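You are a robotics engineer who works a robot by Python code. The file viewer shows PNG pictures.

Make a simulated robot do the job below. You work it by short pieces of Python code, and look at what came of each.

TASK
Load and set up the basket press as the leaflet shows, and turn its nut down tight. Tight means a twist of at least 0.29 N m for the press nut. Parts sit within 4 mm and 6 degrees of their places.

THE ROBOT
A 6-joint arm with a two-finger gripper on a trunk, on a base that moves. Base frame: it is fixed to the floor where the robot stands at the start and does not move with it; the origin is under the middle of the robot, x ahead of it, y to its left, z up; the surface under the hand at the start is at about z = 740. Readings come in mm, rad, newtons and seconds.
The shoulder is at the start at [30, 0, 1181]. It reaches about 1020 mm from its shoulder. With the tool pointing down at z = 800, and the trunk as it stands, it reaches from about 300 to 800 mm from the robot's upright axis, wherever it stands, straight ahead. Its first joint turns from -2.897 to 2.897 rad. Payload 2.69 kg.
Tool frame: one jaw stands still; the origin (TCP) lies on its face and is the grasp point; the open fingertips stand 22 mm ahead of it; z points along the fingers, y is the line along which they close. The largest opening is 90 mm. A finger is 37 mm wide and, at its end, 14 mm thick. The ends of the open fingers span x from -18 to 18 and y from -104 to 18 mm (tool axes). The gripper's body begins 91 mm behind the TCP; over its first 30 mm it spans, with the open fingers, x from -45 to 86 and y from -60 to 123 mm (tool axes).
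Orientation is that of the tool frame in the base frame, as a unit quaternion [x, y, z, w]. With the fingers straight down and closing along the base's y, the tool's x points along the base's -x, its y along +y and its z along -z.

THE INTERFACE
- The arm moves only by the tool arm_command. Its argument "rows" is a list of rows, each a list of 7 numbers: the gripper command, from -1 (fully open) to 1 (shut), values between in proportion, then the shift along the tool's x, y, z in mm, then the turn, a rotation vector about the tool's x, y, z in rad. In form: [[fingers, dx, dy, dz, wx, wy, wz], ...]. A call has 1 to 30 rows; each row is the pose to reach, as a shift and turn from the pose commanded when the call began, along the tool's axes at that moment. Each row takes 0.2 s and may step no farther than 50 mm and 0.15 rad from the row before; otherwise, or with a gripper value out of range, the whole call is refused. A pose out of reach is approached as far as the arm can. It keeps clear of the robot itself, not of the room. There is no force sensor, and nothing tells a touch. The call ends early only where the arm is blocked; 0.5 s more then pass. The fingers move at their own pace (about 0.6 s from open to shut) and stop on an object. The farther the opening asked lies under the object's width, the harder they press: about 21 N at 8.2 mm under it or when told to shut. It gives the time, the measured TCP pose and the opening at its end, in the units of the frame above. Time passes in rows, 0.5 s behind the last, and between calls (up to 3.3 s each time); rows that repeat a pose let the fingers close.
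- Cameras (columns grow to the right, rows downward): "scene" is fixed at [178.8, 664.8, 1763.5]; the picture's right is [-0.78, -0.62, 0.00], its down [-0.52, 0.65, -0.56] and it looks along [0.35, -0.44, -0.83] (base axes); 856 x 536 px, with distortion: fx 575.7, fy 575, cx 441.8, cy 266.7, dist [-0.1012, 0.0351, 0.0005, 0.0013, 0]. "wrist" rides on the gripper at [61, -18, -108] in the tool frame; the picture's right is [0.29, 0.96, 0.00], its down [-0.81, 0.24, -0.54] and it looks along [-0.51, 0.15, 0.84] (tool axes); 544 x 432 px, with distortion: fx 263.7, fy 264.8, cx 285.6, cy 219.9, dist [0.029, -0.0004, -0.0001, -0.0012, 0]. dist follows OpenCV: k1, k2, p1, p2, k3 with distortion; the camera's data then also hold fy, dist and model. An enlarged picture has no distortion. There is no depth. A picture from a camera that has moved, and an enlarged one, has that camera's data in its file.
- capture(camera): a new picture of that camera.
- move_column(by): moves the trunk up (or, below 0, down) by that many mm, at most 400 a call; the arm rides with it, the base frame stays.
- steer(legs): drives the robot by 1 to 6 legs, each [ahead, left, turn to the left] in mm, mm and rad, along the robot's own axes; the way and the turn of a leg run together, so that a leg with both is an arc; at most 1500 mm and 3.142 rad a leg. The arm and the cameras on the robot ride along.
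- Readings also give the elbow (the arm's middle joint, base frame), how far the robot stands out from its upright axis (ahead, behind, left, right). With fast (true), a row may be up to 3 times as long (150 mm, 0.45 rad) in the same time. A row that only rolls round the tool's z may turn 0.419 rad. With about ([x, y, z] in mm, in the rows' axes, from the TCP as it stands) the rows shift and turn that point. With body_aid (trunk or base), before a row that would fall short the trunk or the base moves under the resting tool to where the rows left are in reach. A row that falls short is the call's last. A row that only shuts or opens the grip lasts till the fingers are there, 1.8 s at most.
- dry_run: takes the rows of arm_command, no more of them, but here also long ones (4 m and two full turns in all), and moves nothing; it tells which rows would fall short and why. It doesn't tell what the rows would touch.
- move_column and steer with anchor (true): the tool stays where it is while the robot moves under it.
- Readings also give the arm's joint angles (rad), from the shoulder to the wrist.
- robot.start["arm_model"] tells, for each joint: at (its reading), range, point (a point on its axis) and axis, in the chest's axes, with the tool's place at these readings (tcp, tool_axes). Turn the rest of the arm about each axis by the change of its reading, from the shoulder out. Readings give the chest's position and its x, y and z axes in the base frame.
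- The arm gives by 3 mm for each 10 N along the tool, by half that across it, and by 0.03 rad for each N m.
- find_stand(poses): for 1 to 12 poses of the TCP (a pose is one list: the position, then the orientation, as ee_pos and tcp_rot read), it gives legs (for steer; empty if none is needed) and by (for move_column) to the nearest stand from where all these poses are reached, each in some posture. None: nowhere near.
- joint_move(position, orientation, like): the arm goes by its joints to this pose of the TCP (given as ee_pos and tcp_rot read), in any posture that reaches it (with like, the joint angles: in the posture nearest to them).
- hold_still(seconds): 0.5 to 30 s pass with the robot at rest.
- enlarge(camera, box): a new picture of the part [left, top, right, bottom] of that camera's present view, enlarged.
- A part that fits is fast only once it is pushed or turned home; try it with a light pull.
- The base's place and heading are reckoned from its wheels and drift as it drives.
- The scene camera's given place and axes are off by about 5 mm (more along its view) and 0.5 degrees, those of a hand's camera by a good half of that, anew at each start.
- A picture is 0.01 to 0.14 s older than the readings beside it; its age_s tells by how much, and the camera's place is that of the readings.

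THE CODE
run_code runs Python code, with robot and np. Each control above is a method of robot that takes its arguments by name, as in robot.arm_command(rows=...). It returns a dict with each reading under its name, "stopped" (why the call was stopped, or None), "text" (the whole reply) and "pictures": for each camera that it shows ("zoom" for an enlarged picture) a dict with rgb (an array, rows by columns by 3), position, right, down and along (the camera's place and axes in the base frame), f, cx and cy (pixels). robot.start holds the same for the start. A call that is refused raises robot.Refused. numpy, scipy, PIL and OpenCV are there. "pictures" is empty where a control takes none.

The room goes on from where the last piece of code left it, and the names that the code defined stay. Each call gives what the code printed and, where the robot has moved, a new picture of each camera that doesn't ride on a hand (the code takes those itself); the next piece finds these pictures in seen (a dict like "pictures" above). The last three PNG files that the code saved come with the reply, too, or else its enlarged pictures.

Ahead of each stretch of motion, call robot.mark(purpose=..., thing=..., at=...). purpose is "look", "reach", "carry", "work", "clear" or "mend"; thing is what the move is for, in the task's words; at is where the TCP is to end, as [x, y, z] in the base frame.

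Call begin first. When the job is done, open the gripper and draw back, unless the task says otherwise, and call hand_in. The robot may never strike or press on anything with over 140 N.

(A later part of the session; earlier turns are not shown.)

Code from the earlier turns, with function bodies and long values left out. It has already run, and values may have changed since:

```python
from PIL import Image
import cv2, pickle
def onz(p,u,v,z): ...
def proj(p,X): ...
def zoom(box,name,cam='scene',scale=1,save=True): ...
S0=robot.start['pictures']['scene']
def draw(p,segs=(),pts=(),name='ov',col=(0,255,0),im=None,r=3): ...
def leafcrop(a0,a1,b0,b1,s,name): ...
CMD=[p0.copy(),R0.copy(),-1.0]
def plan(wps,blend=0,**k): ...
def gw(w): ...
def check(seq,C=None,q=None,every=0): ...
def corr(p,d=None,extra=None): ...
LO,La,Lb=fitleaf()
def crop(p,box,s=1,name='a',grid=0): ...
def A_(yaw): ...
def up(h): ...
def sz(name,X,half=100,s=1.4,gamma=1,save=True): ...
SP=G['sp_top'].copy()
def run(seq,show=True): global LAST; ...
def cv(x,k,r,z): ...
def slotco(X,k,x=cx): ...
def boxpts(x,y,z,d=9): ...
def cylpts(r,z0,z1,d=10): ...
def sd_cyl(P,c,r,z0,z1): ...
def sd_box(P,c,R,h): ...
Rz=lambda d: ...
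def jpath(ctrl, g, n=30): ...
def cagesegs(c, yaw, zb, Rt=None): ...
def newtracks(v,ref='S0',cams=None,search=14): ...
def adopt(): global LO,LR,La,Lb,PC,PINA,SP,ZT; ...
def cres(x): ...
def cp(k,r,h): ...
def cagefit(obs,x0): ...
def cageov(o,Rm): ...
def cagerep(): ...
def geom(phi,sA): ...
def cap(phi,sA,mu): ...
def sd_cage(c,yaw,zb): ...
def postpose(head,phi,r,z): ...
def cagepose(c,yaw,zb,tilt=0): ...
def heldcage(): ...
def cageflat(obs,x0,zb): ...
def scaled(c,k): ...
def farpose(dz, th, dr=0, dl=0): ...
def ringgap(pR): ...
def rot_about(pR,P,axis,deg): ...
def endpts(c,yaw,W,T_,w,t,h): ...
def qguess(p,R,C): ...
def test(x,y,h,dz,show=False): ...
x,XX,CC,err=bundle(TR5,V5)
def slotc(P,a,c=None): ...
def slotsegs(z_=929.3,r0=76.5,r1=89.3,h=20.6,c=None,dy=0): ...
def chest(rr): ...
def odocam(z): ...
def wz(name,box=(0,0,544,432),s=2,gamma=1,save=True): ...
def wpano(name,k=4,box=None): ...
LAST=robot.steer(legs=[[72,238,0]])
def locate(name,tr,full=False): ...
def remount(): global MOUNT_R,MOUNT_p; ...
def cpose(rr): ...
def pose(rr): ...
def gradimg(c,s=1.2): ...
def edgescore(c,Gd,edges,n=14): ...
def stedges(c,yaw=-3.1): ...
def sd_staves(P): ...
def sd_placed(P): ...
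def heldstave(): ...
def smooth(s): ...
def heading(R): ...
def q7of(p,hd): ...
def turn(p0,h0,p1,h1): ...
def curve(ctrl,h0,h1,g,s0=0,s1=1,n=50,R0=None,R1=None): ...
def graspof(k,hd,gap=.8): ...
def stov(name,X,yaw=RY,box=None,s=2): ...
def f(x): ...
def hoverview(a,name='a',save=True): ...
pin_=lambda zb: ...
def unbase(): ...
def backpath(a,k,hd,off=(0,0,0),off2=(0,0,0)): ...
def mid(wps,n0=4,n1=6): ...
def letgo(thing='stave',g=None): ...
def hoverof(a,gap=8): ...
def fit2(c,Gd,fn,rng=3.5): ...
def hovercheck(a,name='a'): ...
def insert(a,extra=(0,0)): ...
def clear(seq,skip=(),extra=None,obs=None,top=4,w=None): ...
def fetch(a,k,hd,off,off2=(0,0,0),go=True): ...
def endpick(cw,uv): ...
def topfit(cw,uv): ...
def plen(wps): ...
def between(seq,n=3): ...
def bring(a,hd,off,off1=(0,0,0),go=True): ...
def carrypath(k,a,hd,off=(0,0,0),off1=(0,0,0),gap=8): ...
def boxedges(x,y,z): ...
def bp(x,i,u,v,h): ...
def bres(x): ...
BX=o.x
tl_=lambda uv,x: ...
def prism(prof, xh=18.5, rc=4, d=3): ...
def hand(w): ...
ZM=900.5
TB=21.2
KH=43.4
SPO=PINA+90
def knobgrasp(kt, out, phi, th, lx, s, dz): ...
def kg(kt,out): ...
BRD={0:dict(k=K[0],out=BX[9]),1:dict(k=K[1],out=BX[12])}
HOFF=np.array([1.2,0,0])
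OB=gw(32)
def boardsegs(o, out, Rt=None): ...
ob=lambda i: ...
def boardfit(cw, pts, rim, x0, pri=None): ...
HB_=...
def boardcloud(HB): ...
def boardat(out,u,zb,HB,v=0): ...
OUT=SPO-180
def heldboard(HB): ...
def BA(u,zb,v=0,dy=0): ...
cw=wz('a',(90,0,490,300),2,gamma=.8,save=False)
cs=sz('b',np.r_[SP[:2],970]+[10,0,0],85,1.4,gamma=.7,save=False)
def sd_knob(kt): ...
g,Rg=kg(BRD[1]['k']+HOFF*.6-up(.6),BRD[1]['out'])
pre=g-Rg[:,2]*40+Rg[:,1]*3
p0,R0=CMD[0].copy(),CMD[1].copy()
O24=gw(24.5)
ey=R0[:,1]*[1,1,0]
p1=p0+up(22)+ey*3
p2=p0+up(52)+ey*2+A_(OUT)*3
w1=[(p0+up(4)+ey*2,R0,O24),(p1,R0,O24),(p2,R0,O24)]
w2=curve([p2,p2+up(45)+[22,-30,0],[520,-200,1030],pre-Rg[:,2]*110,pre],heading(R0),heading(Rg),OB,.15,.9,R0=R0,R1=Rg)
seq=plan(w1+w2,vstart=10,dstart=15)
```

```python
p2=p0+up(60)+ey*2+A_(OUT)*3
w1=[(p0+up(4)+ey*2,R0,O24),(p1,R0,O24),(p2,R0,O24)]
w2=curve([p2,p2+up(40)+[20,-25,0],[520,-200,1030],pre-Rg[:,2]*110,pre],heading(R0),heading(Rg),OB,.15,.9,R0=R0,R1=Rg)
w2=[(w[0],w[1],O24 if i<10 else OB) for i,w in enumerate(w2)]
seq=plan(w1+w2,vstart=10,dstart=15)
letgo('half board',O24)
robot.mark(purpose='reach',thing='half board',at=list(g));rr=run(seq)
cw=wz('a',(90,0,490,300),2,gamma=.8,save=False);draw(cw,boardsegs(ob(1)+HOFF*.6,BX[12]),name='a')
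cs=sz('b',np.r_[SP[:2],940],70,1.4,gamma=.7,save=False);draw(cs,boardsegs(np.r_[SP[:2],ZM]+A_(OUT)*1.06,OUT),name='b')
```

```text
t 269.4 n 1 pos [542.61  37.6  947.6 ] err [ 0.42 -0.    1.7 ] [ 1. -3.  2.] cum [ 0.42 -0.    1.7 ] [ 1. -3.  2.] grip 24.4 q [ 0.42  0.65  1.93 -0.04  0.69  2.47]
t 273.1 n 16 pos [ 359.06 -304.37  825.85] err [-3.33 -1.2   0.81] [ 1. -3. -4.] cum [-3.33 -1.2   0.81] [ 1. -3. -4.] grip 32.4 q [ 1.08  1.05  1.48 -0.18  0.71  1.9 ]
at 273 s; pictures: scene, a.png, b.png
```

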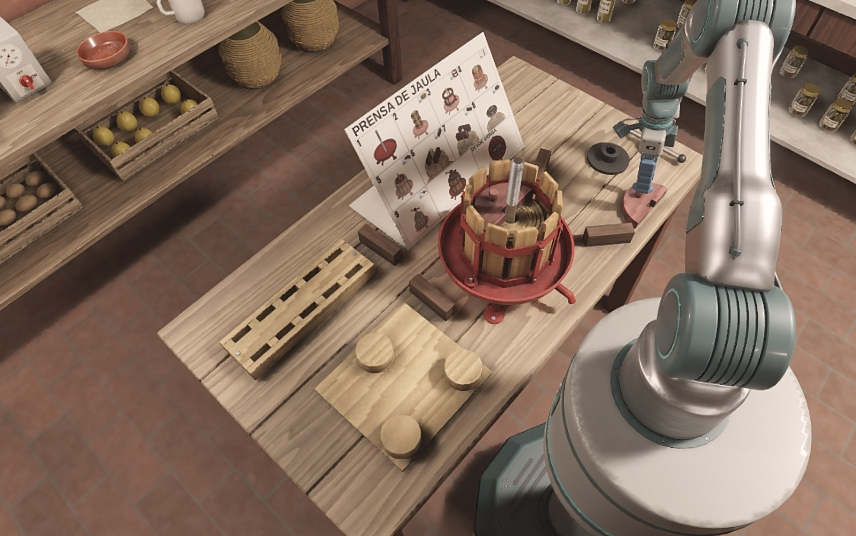

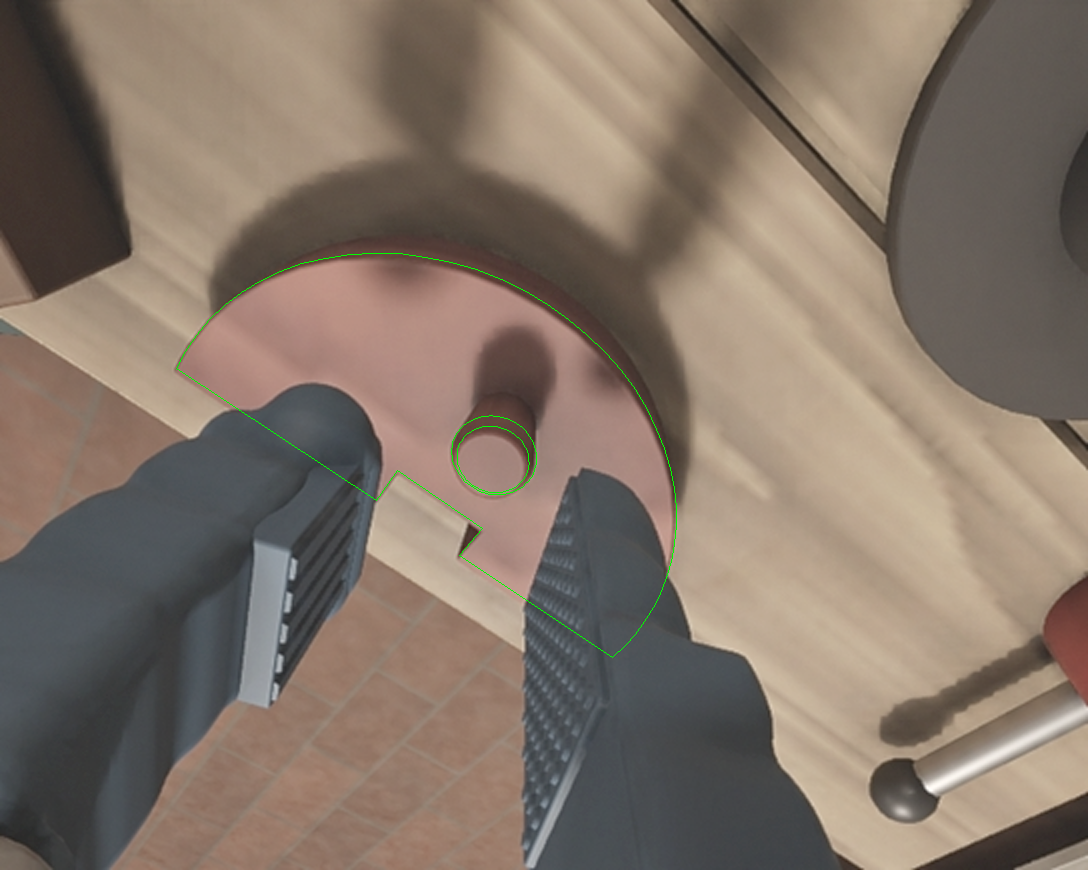

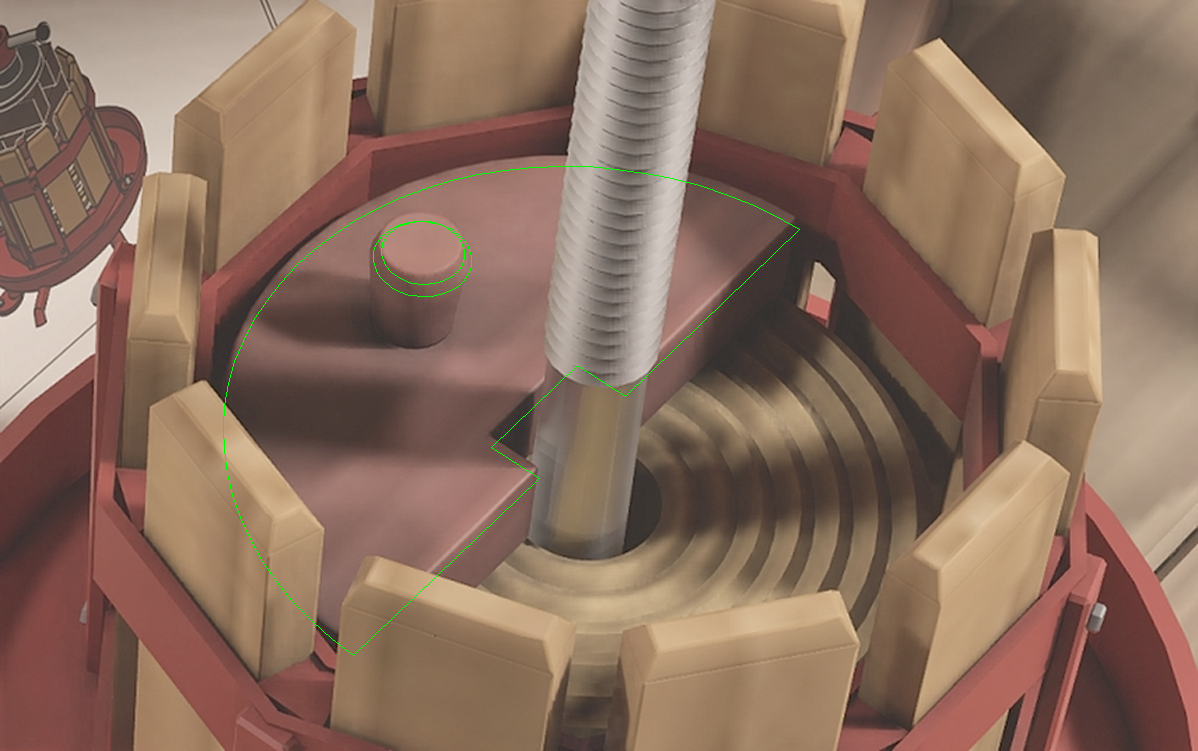

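```python
cor=np.array([1.2,.5,0])
g2=g+Rg[:,1]*.3+cor
seq=plan([(g+cor-Rg[:,2]*14+Rg[:,1]*2.2,Rg,OB),(g2,Rg,OB)],vend=9,dslow=9)+[(g2,Rg,1)]
rr=run(seq)
cw=wz('a',(90,0,490,300),2,gamma=.8,save=False);draw(cw,heldboard(HB_),name='a')
```

```text
t 274.9 n 5 pos [ 356.86 -299.18  785.94] err [ 0.22 -0.02  0.23] [ 2. -4. -4.] cum [ 0.22 -0.02  0.23] [ 2. -4. -4.] grip 17.3 q [ 1.08  1.12  1.46 -0.2   0.66  1.92]
at 275 s; pictures: scene, a.png
```

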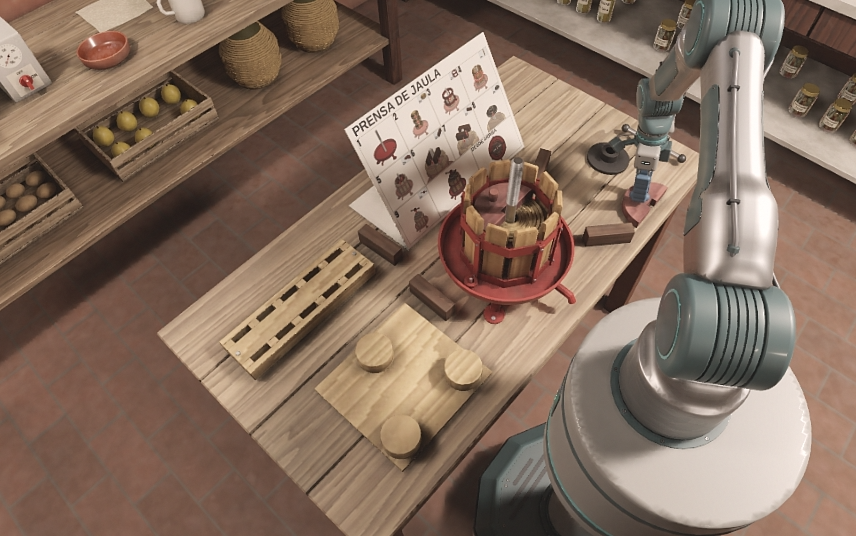

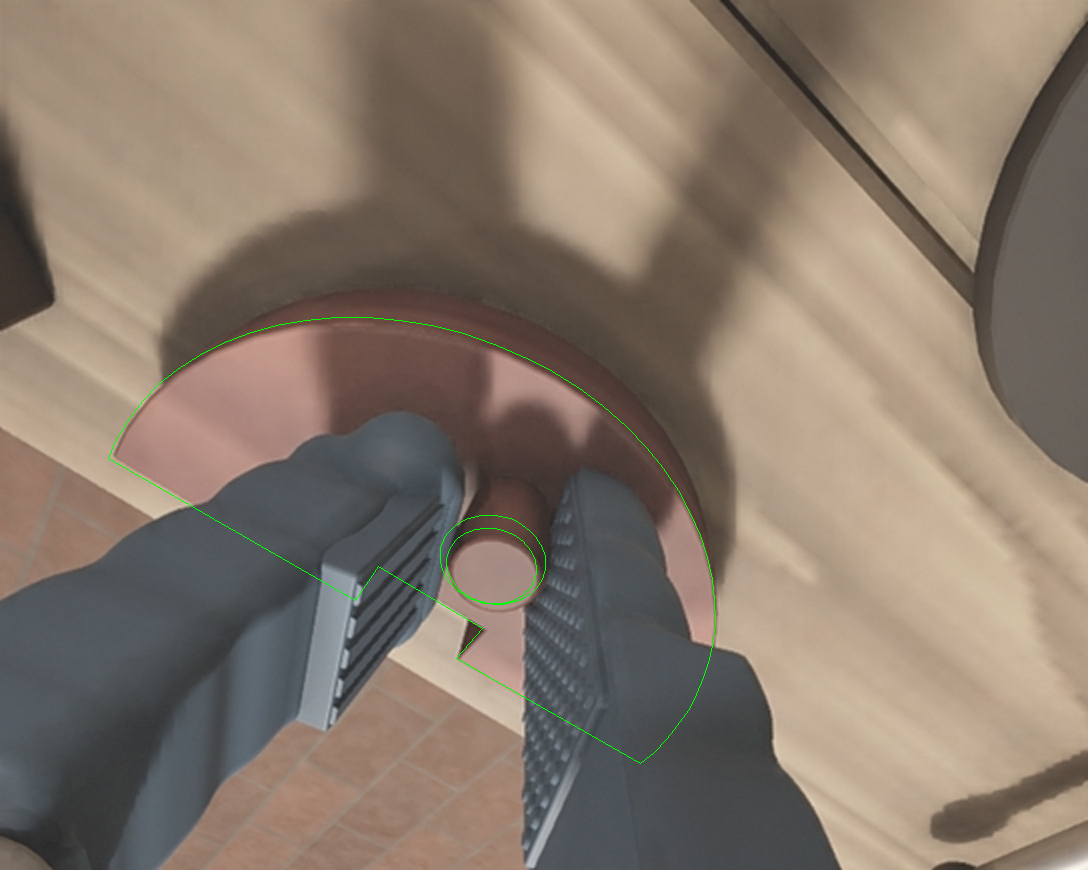

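```python
HB_=boardfit(cw,{(0,69.5,TB):(113,457),(0,-13.4,TB):(458,657),(11.5,-13.4,TB):(483,628),(41,0,KH):(491,571)},[(150,401),(230,343),(340,320),(440,330),(540,368),(620,427),(690,522),(714,600)],HB_)
OUT=SPO
hv,Rv=boardat(OUT,18,984,HB_);p0=CMD[0];p1=p0+up(25)
wps=[(p1,CMD[1],1)]+curve([p1,p1+up(200)+[-5,10,0],[360,-110,1060],hv+A_(OUT)*45+up(12)+[0,-15,0],hv],heading(CMD[1]),heading(Rv),1,.04,.9,R0=CMD[1],R1=Rv)
seq=plan(wps,v=42,vstart=14,dstart=10,w=.147);check(seq);m=clear(between(seq)[6:],extra=boardcloud(HB_),top=6)
print(np.array([np.r_[s[0],heading(s[1])] for s in seq[::2]]).round())
```

```text
fit [-0.2   0.37  1.28] [-0.23 -1.01 -0.31] res 1.8
world [ 313.09 -288.69  739.15] out -1.34 tilt [-0.15 -0.25]
n 28 ik err 0.0000 max dq [0.09 0.08 0.06 0.04 0.02 0.15] qmin [ 0.5   0.17  1.47 -0.28  0.38 -1.01] qmax [1.08 1.11 2.43 0.14 0.7  1.92] end [ 0.5   0.2   2.42  0.1   0.38 -0.86]
clearance [(('held', 'spindle'), 11.3, 77), (('held', 'placed'), 13.2, 77), (('jaw', 'spindle'), 23.3, 77), (('fix', 'spindle'), 32.9, 77), (('fix', 'placed'), 35.7, 77), (('jaw', 'placed'), 39.3, 77)]
[[ 357. -299.  796.  -73.]
 [ 356. -294.  853.  -67.]
 [ 355. -279.  898.  -52.]
 [ 356. -261.  930.  -37.]
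 [ 357. -240.  956.  -22.]
 [ 359. -218.  977.   -7.]
 [ 361. -193.  994.    9.]
 [ 363. -167. 1007.   24.]
 [ 367. -140. 1019.   39.]
 [ 371. -110. 1027.   54.]
 [ 377.  -78. 1034.   69.]
 [ 384.  -42. 1039.   84.]
 [ 397.    2. 1040.   99.]
 [ 426.   57. 1034.  105.]]
at 275 s; pictures: none, as the robot has not moved
```

```python
robot.mark(purpose='carry',thing='half board',at=list(boardat(OUT,.7,ZM,HB_)[0]))
rr=run(seq)
cw=wz('a',(90,0,490,300),2,gamma=.8,save=False);draw(cw,heldboard(HB_),name='a')
cs=sz('b',np.r_[SP[:2],1000]+[-30,0,0],85,1.4,gamma=.8,save=False);draw(cs,heldboard(HB_),name='b')
```

```text
t 281.2 n 28 pos [ 438.38   63.08 1032.  ] err [2.13 0.34 1.13] [ 2. -2. -3.] cum [2.13 0.34 1.13] [ 2. -2. -3.] grip 17.3 q [ 0.51  0.2   2.42  0.11  0.38 -0.88]
at 281 s; pictures: scene, a.png, b.png
```

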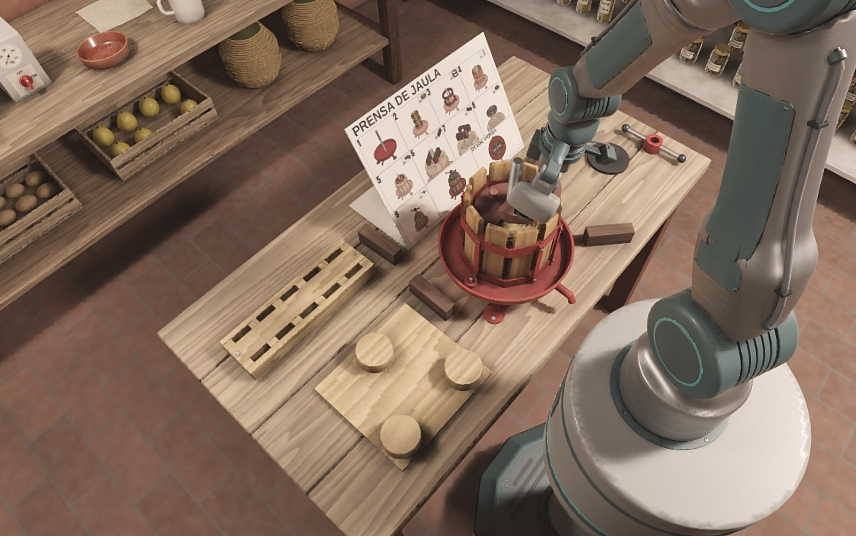

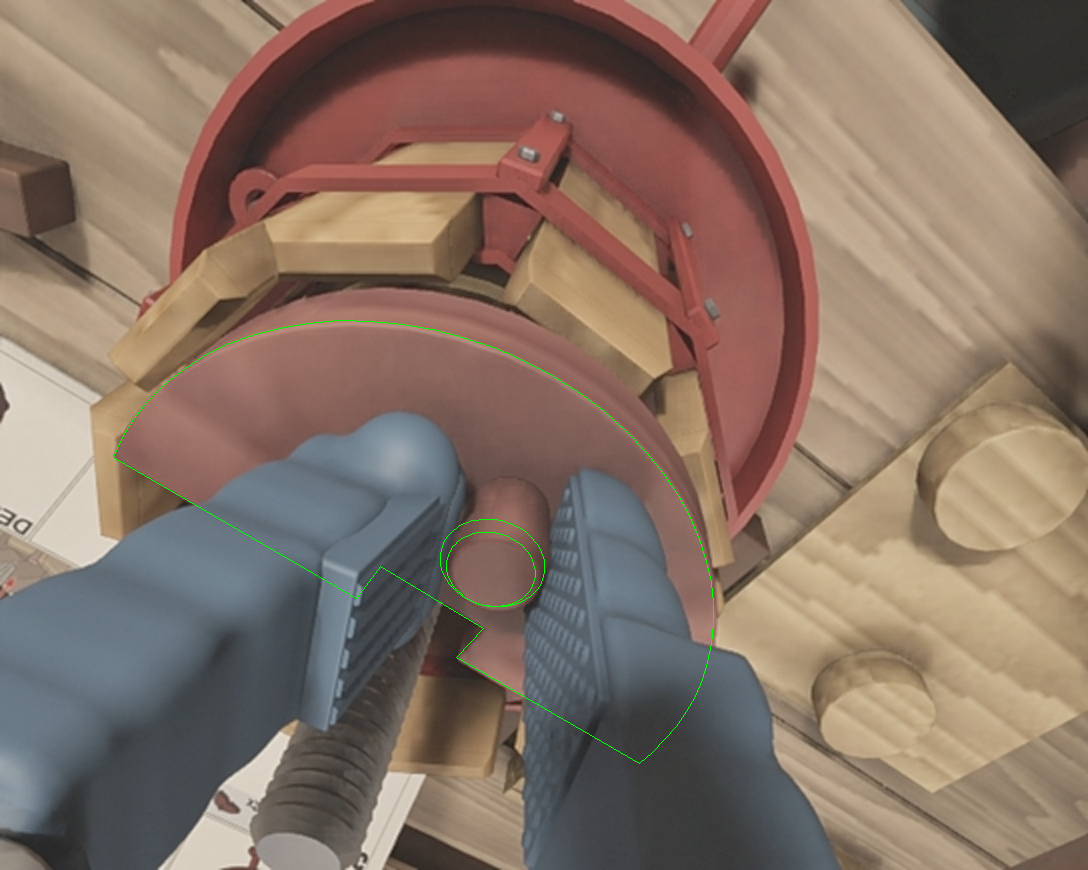

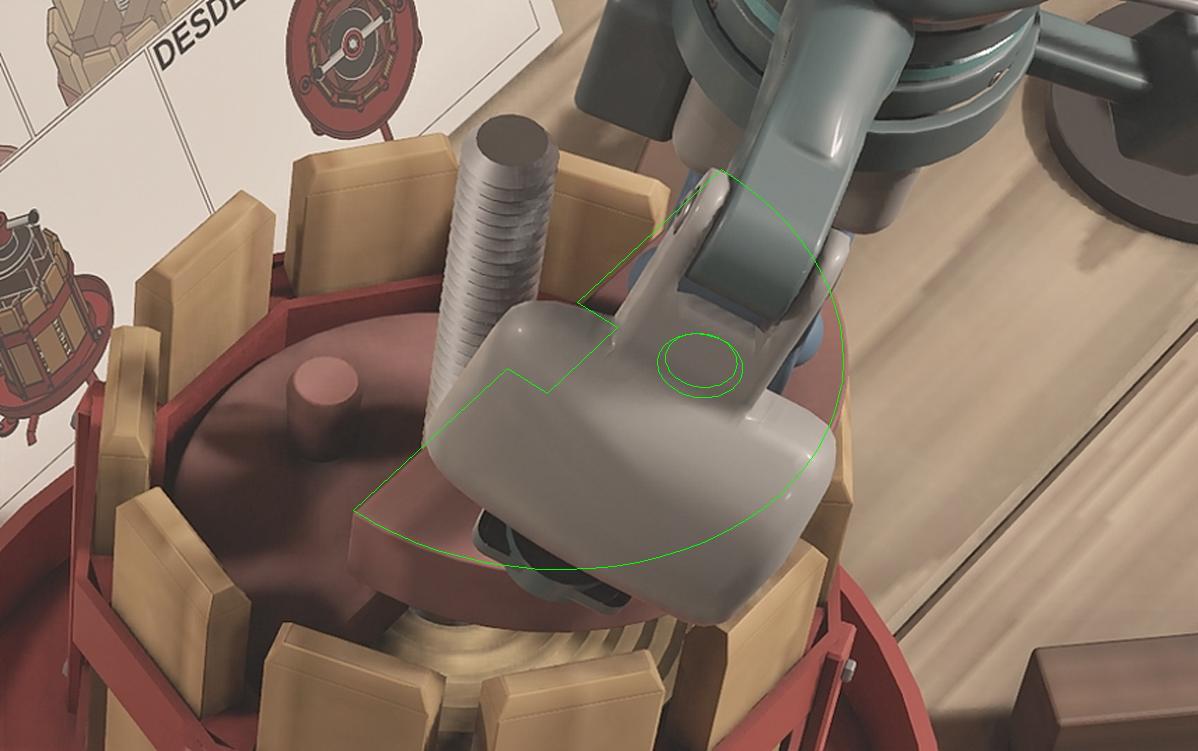

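```python
HOFF=np.array([-.6,-.2,0])
wps=[BA(.8,981),BA(.8,934)]
seq=plan(wps,blend=7,v=22,acc=10);clear(between(seq),extra=boardcloud(HB_),top=6)
rr=run(seq)
cw=wz('a',(90,0,490,300),2,gamma=.8,save=False);draw(cw,heldboard(HB_)+boardsegs(np.r_[SP[:2],ZM+1.5]+A_(SPO-180)*1.06,SPO-180)[:1],name='a')
cs=sz('b',np.r_[SP[:2],960]+[-10,0,0],75,1.4,gamma=.7,save=False);draw(cs,heldboard(HB_),name='b')
p,R=pose(LAST);print(slotc(p+R@HB_[0],OUT),np.degrees(np.arctan2(*(R@HB_[1])[1::-1,0]))-OUT)
```

```text
clearance [(('held', 'spindle'), 2.4, 5), (('held', 'cage'), 5.1, 14), (('held', 'placed'), 5.7, 6), (('jaw', 'spindle'), 8.9, 14), (('fix', 'placed'), 9.5, 14), (('jaw', 'placed'), 16.6, 14)]
t 282.4 n 5 pos [453.46  61.32 981.91] err [ 1.84 -0.25  1.05] [ 0. -1. -0.] cum [ 1.84 -0.25  1.05] [ 0. -1. -0.] grip 17.3 q [ 0.49  0.35  2.4   0.16  0.25 -0.91]
[  0.5   0.4 935.1] -0.022441492464537305
at 282 s; pictures: scene, a.png, b.png
```

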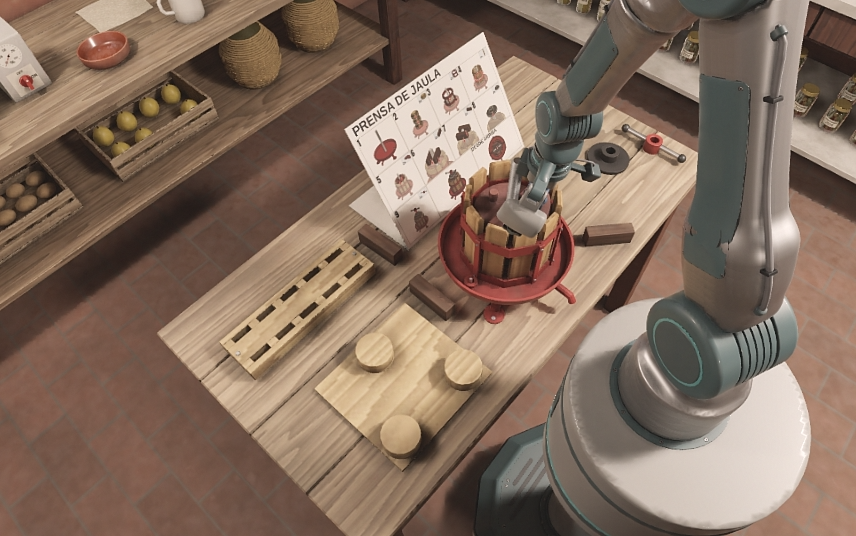

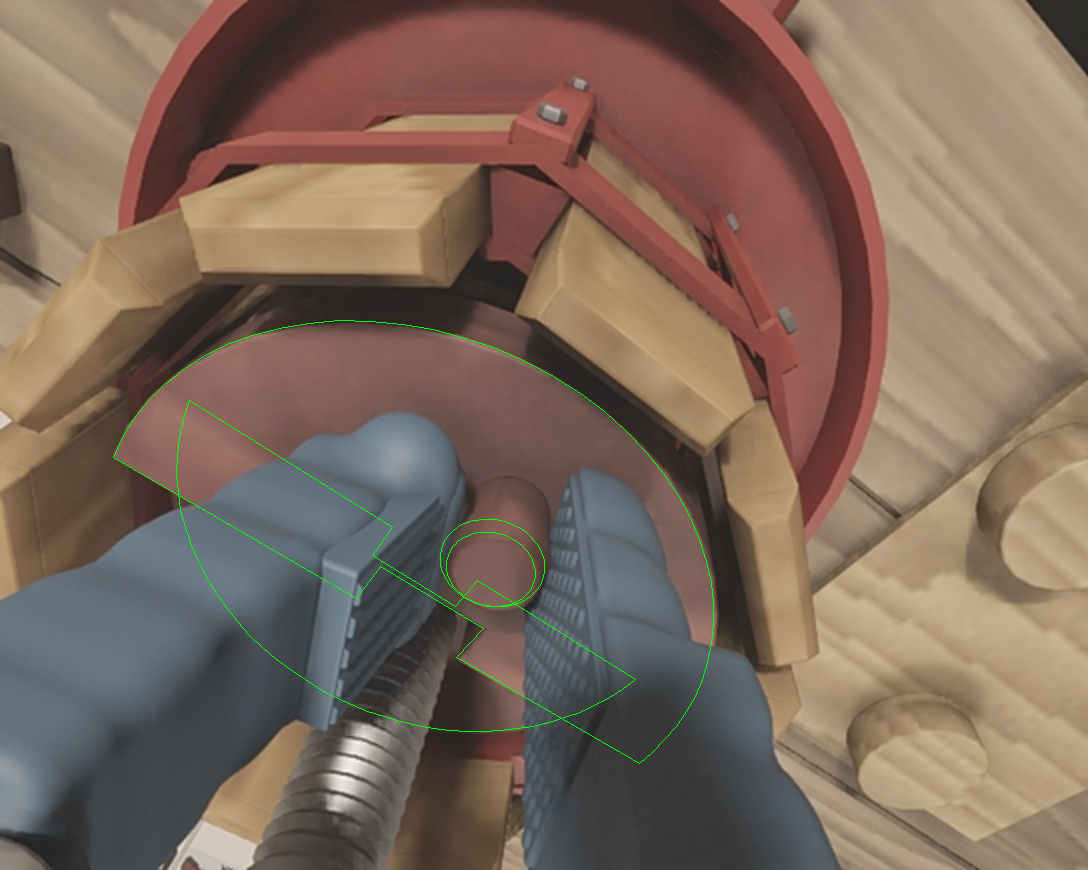

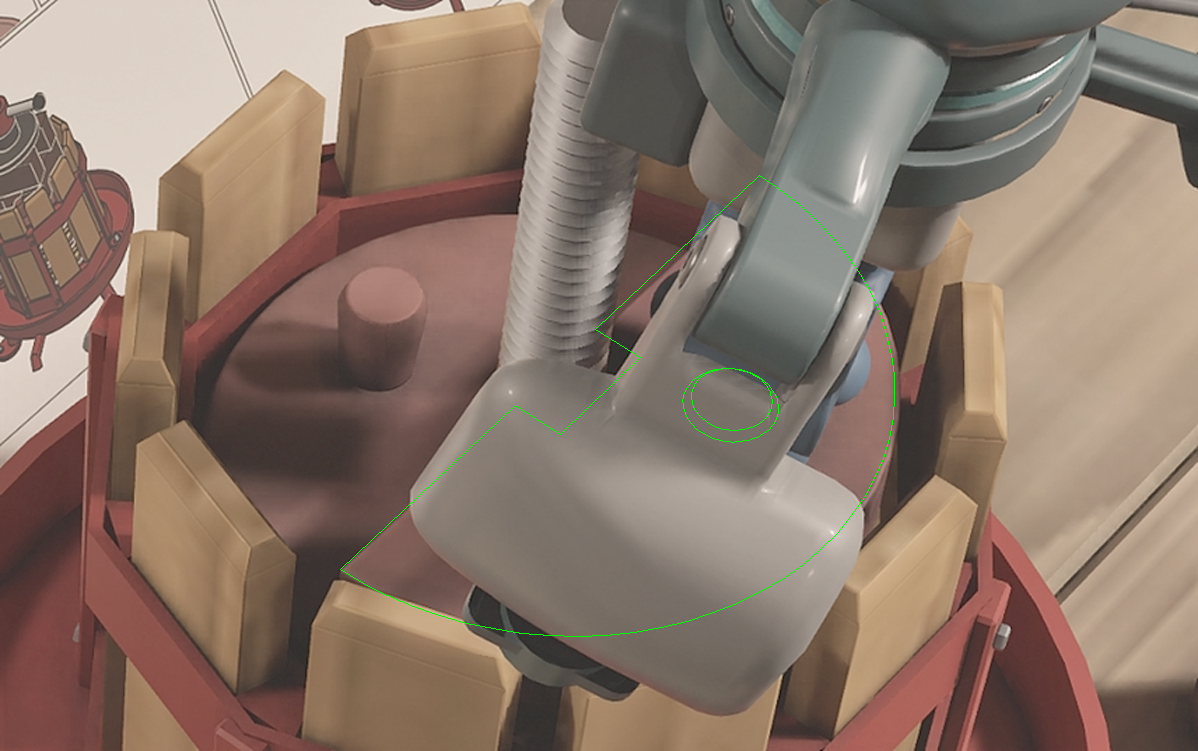

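```python
seq=[BA(1.5,929),BA(1.5,920),BA(1.5,910),BA(1.4,903.5),BA(1.4,900.5)]
check(seq);clear(seq,extra=boardcloud(HB_),top=5)
rr=run(seq);print(LAST['chest axes'])
cw=wz('a',(90,0,490,300),2,gamma=.8,save=False);draw(cw,heldboard(HB_)+boardsegs(np.r_[SP[:2],ZM+1.5]+A_(SPO-180)*1.06,SPO-180)[:1],name='a')
p,R=pose(LAST);print(slotc(p+R@HB_[0],OUT),np.degrees(np.arctan2(*(R@HB_[1])[1::-1,0]))-OUT)
```

```text
n 5 ik err 0.0000 max dq [0.   0.03 0.   0.03 0.03 0.03] qmin [ 0.49  0.36  2.4   0.16  0.15 -1.  ] qmax [ 0.49  0.44  2.41  0.24  0.23 -0.91] end [ 0.49  0.44  2.41  0.24  0.15 -1.  ]
clearance [(('held', 'mats'), -0.5, 4), (('held', 'cage'), 1.9, 0), (('fix', 'placed'), 3.4, 4), (('held', 'spindle'), 3.5, 3), (('held', 'placed'), 5.0, 0)]
t 284.6 n 5 pos [452.24  62.66 948.08] err [1.23 1.06 0.72] [ 3. -1. -3.] cum [1.23 1.06 0.72] [ 3. -1. -3.] grip 17.3 q [ 0.49  0.44  2.41  0.27  0.15 -1.02]
[[1.0, -0.0024, -0.0021], [0.0024, 1.0, 0.0007], [0.0021, -0.0007, 1.0]]
[  1.9  -0.9 901.2] -0.18237998419476753
at 285 s; pictures: scene, a.png
```

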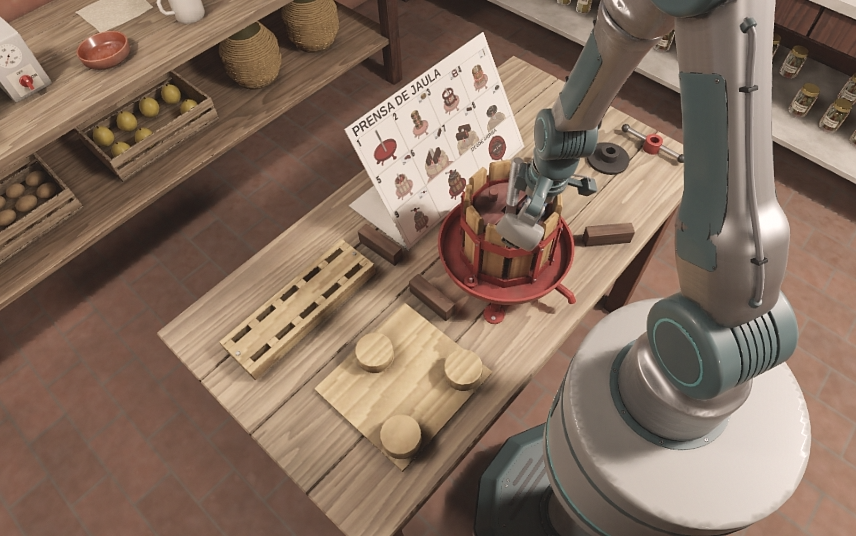

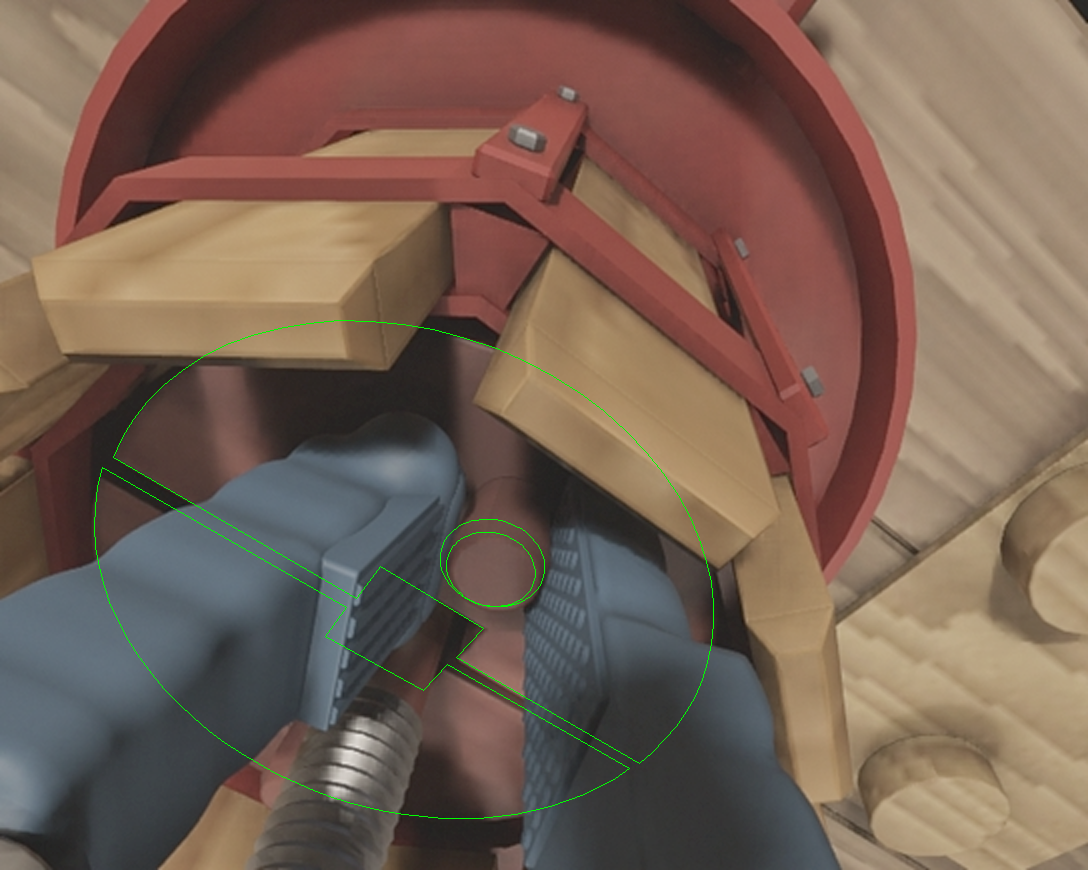

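```python
leafcrop(110,215,90,175,11,'a');leafcrop(212,317,90,175,11,'b');leafcrop(298,378,3,83,13,'c')
```

```text
at 285 s; pictures: a.png, b.png, c.png
```

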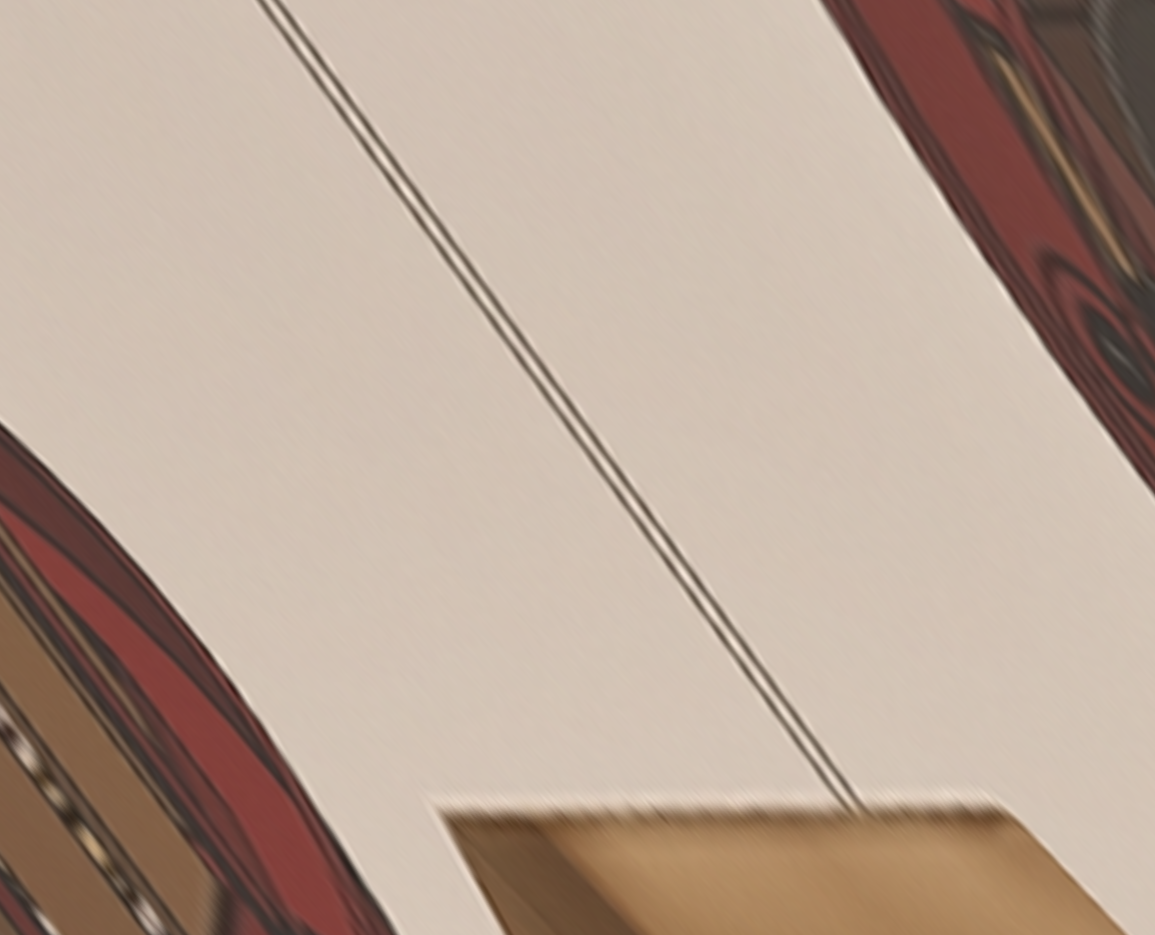

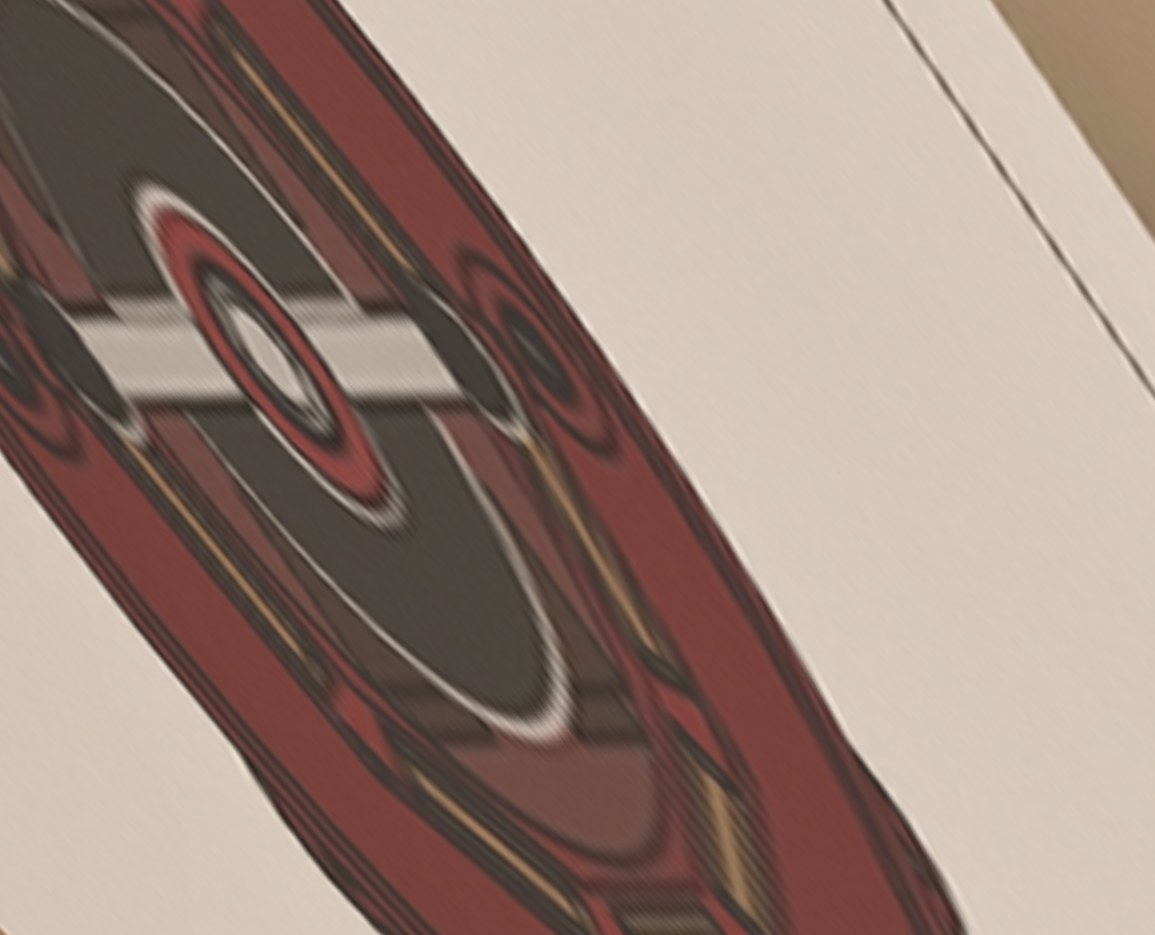

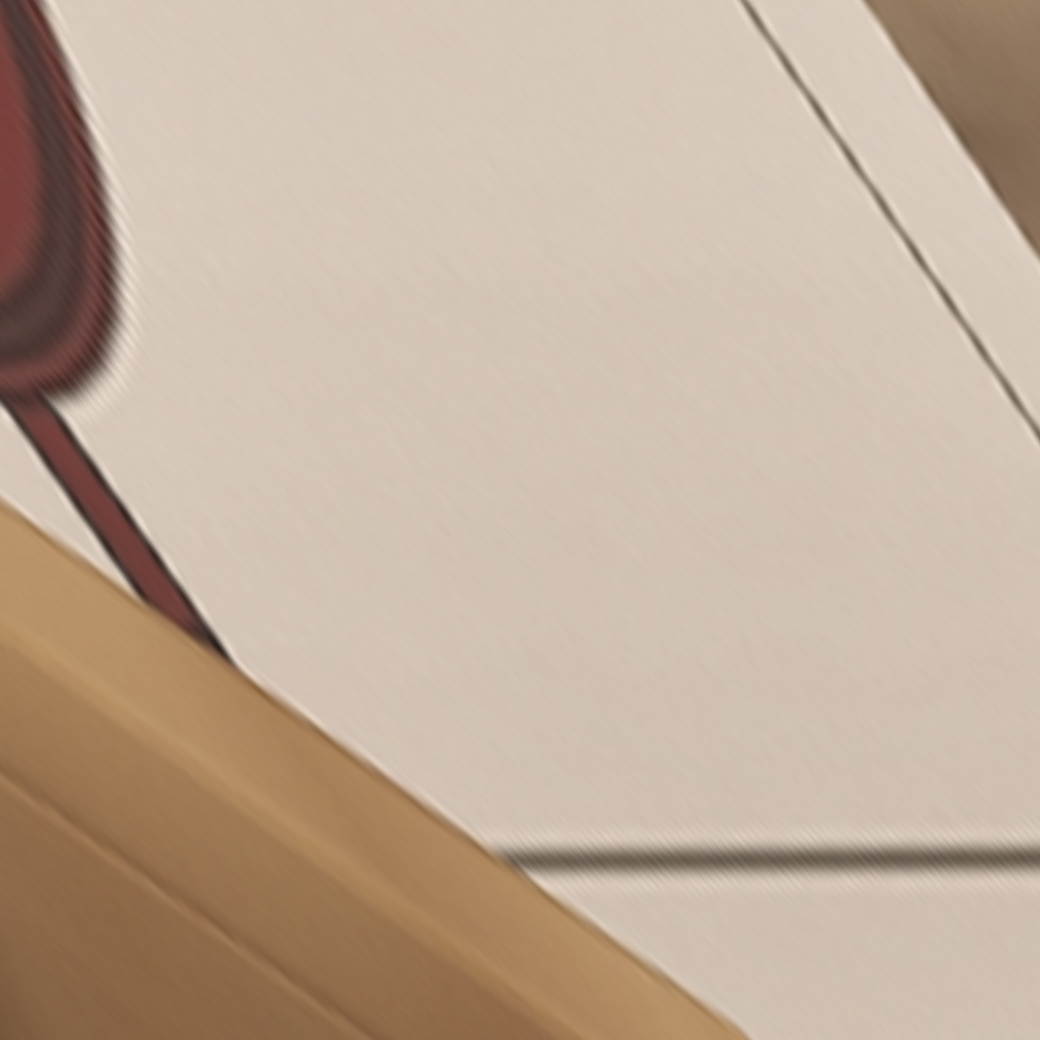

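```python
def leafcrop(a0,a1,b0,b1,s,name,gamma=1):
    cs=np.array([LO+a*La+b*Lb for a in(a0,a1) for b in(b0,b1)])
    q=proj(corr(S0),cs);box=[q[:,0].min()-2,q[:,1].min()-2,q[:,0].max()+2,q[:,1].max()+2]
    z=zoom(box,'tmp',save=False);z['cam']='scene';z=corr(z)
    A,B=np.meshgrid(np.arange(a0,a1,1/s),np.arange(b1,b0,-1/s))
    uv=proj(z,(LO+A[...,None]*La+B[...,None]*Lb).reshape(-1,3)).reshape(A.shape+(2,)).astype('f4')
    im=cv2.remap(z['rgb'],uv[...,0],uv[...,1],cv2.INTER_CUBIC);im=(255*(im/255.)**gamma).astype('u1')
    if name:Image.fromarray(im).save(name+'.png')
    return im
print(LO,La,Lb)
L6=leafcrop(110,215,90,175,11,'a',.7);L7=leafcrop(212,317,90,175,11,'b',.7);LT=leafcrop(298,378,3,83,13,'c',.7)
```

```text
[681.66 147.35 746.3 ] [-0.06 -1.    0.  ] [ 0.5  -0.03  0.87]
at 285 s; pictures: a.png, b.png, c.png
```

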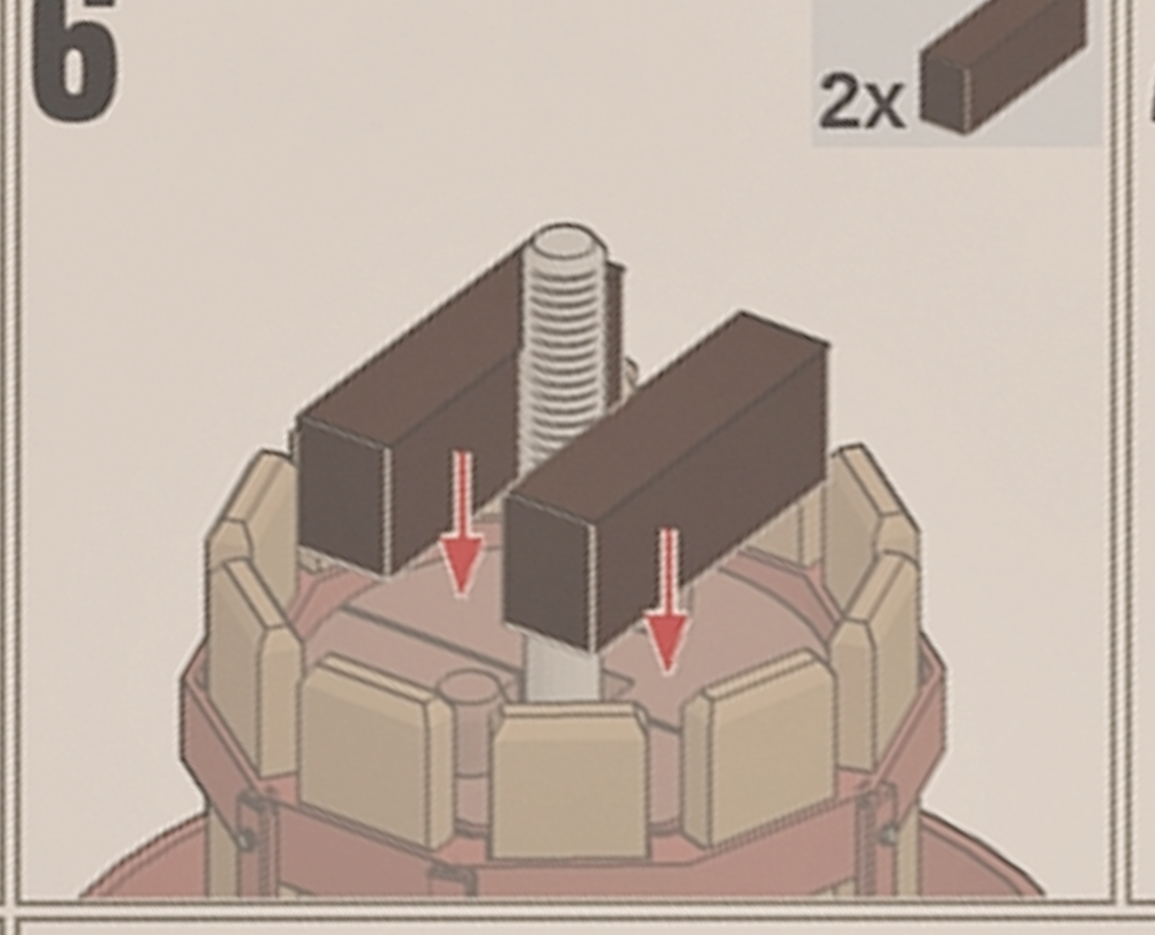

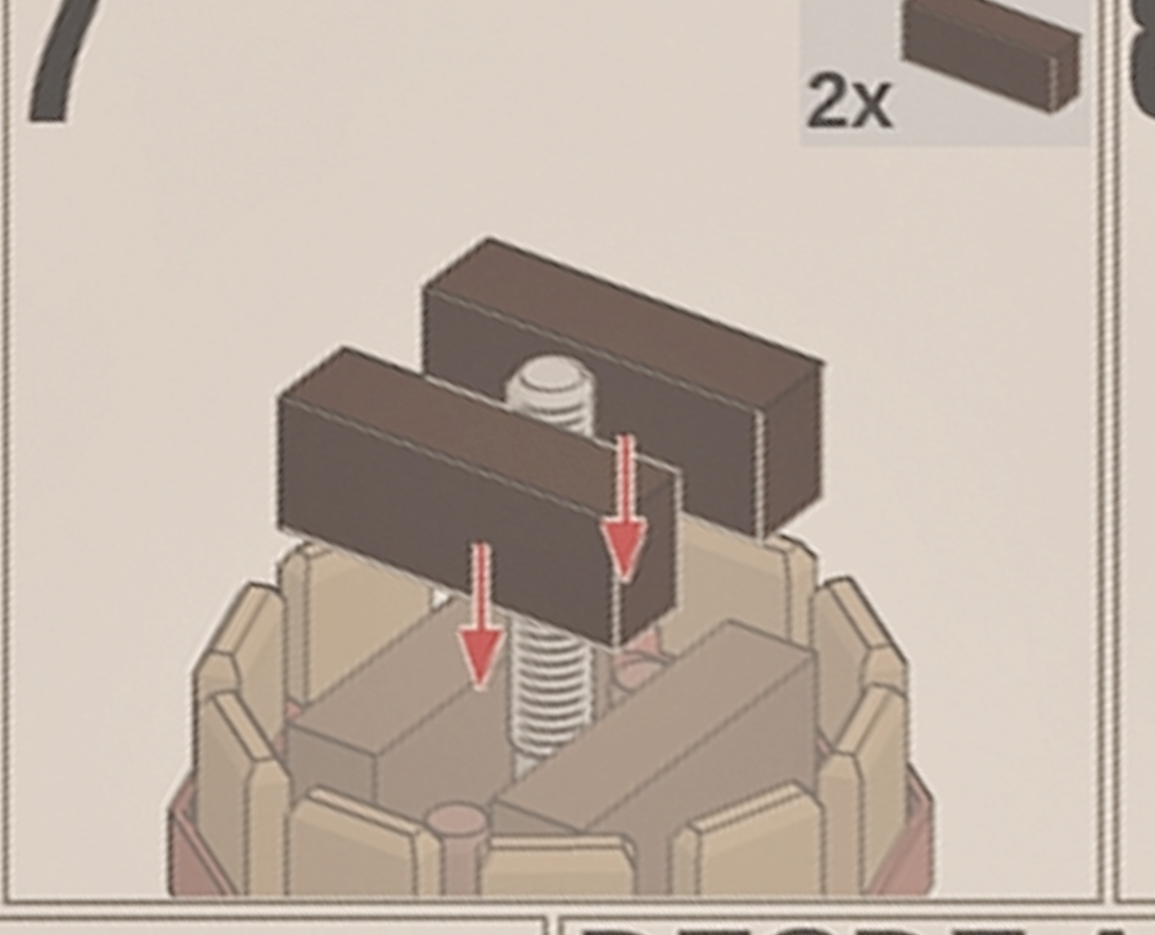

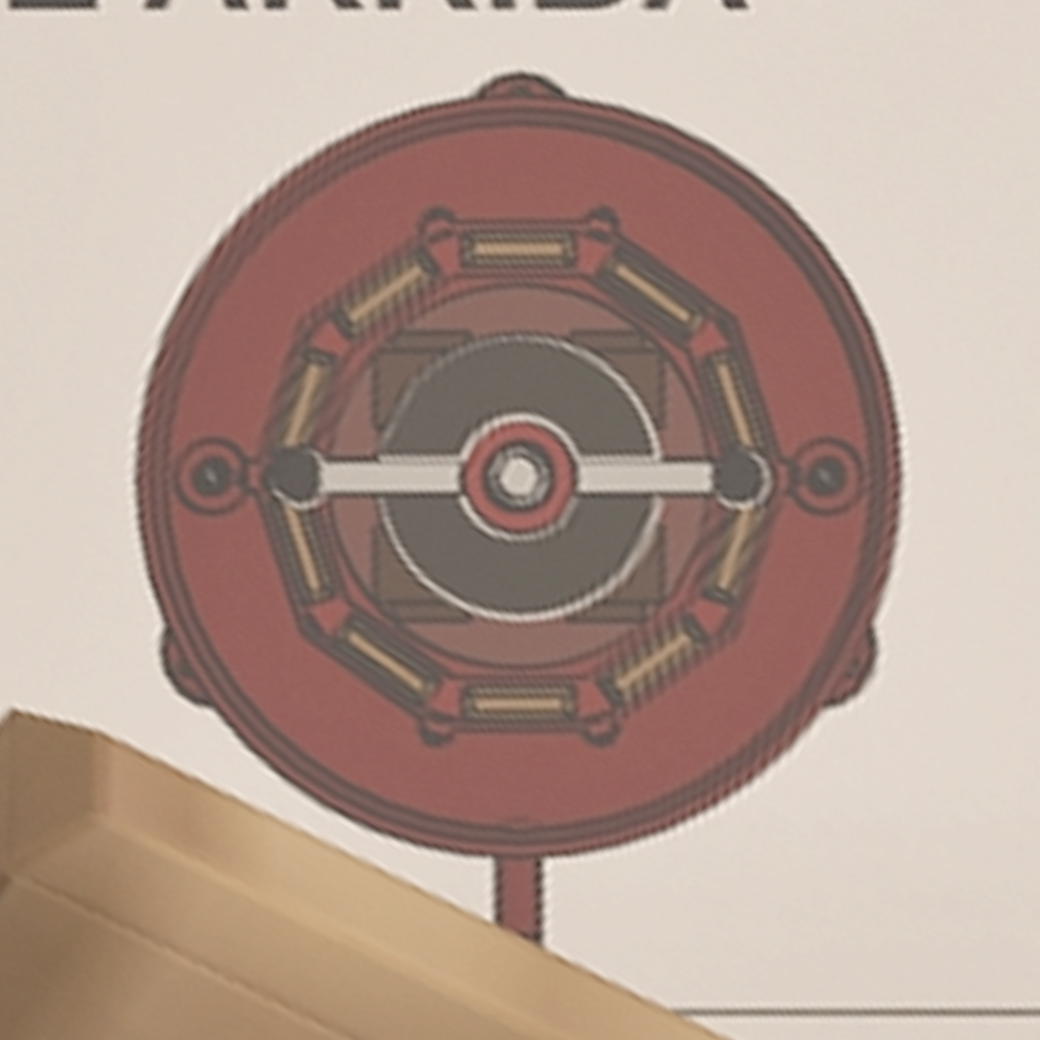

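```python
BK0={'A':(560,215),'B':(700,195),'C':(595,-225),'D':(355,-135)}
im=Image.new('RGB',(1400,1100));BC={}
for i,(k,X) in enumerate(BK0.items()):
    u,v=proj(CC['S0'],(*X,760))[0];q=crop(CC['S0'],(u-200,v-157,u+200,v+157),1.75,None);BC[k]=q
    im.paste(Image.fromarray((255*(q['rgb']/255.)**.65).astype('u1')),(700*(i%2),550*(i//2)))
im.save('a.png')
```

```text
at 285 s; pictures: a.png
```

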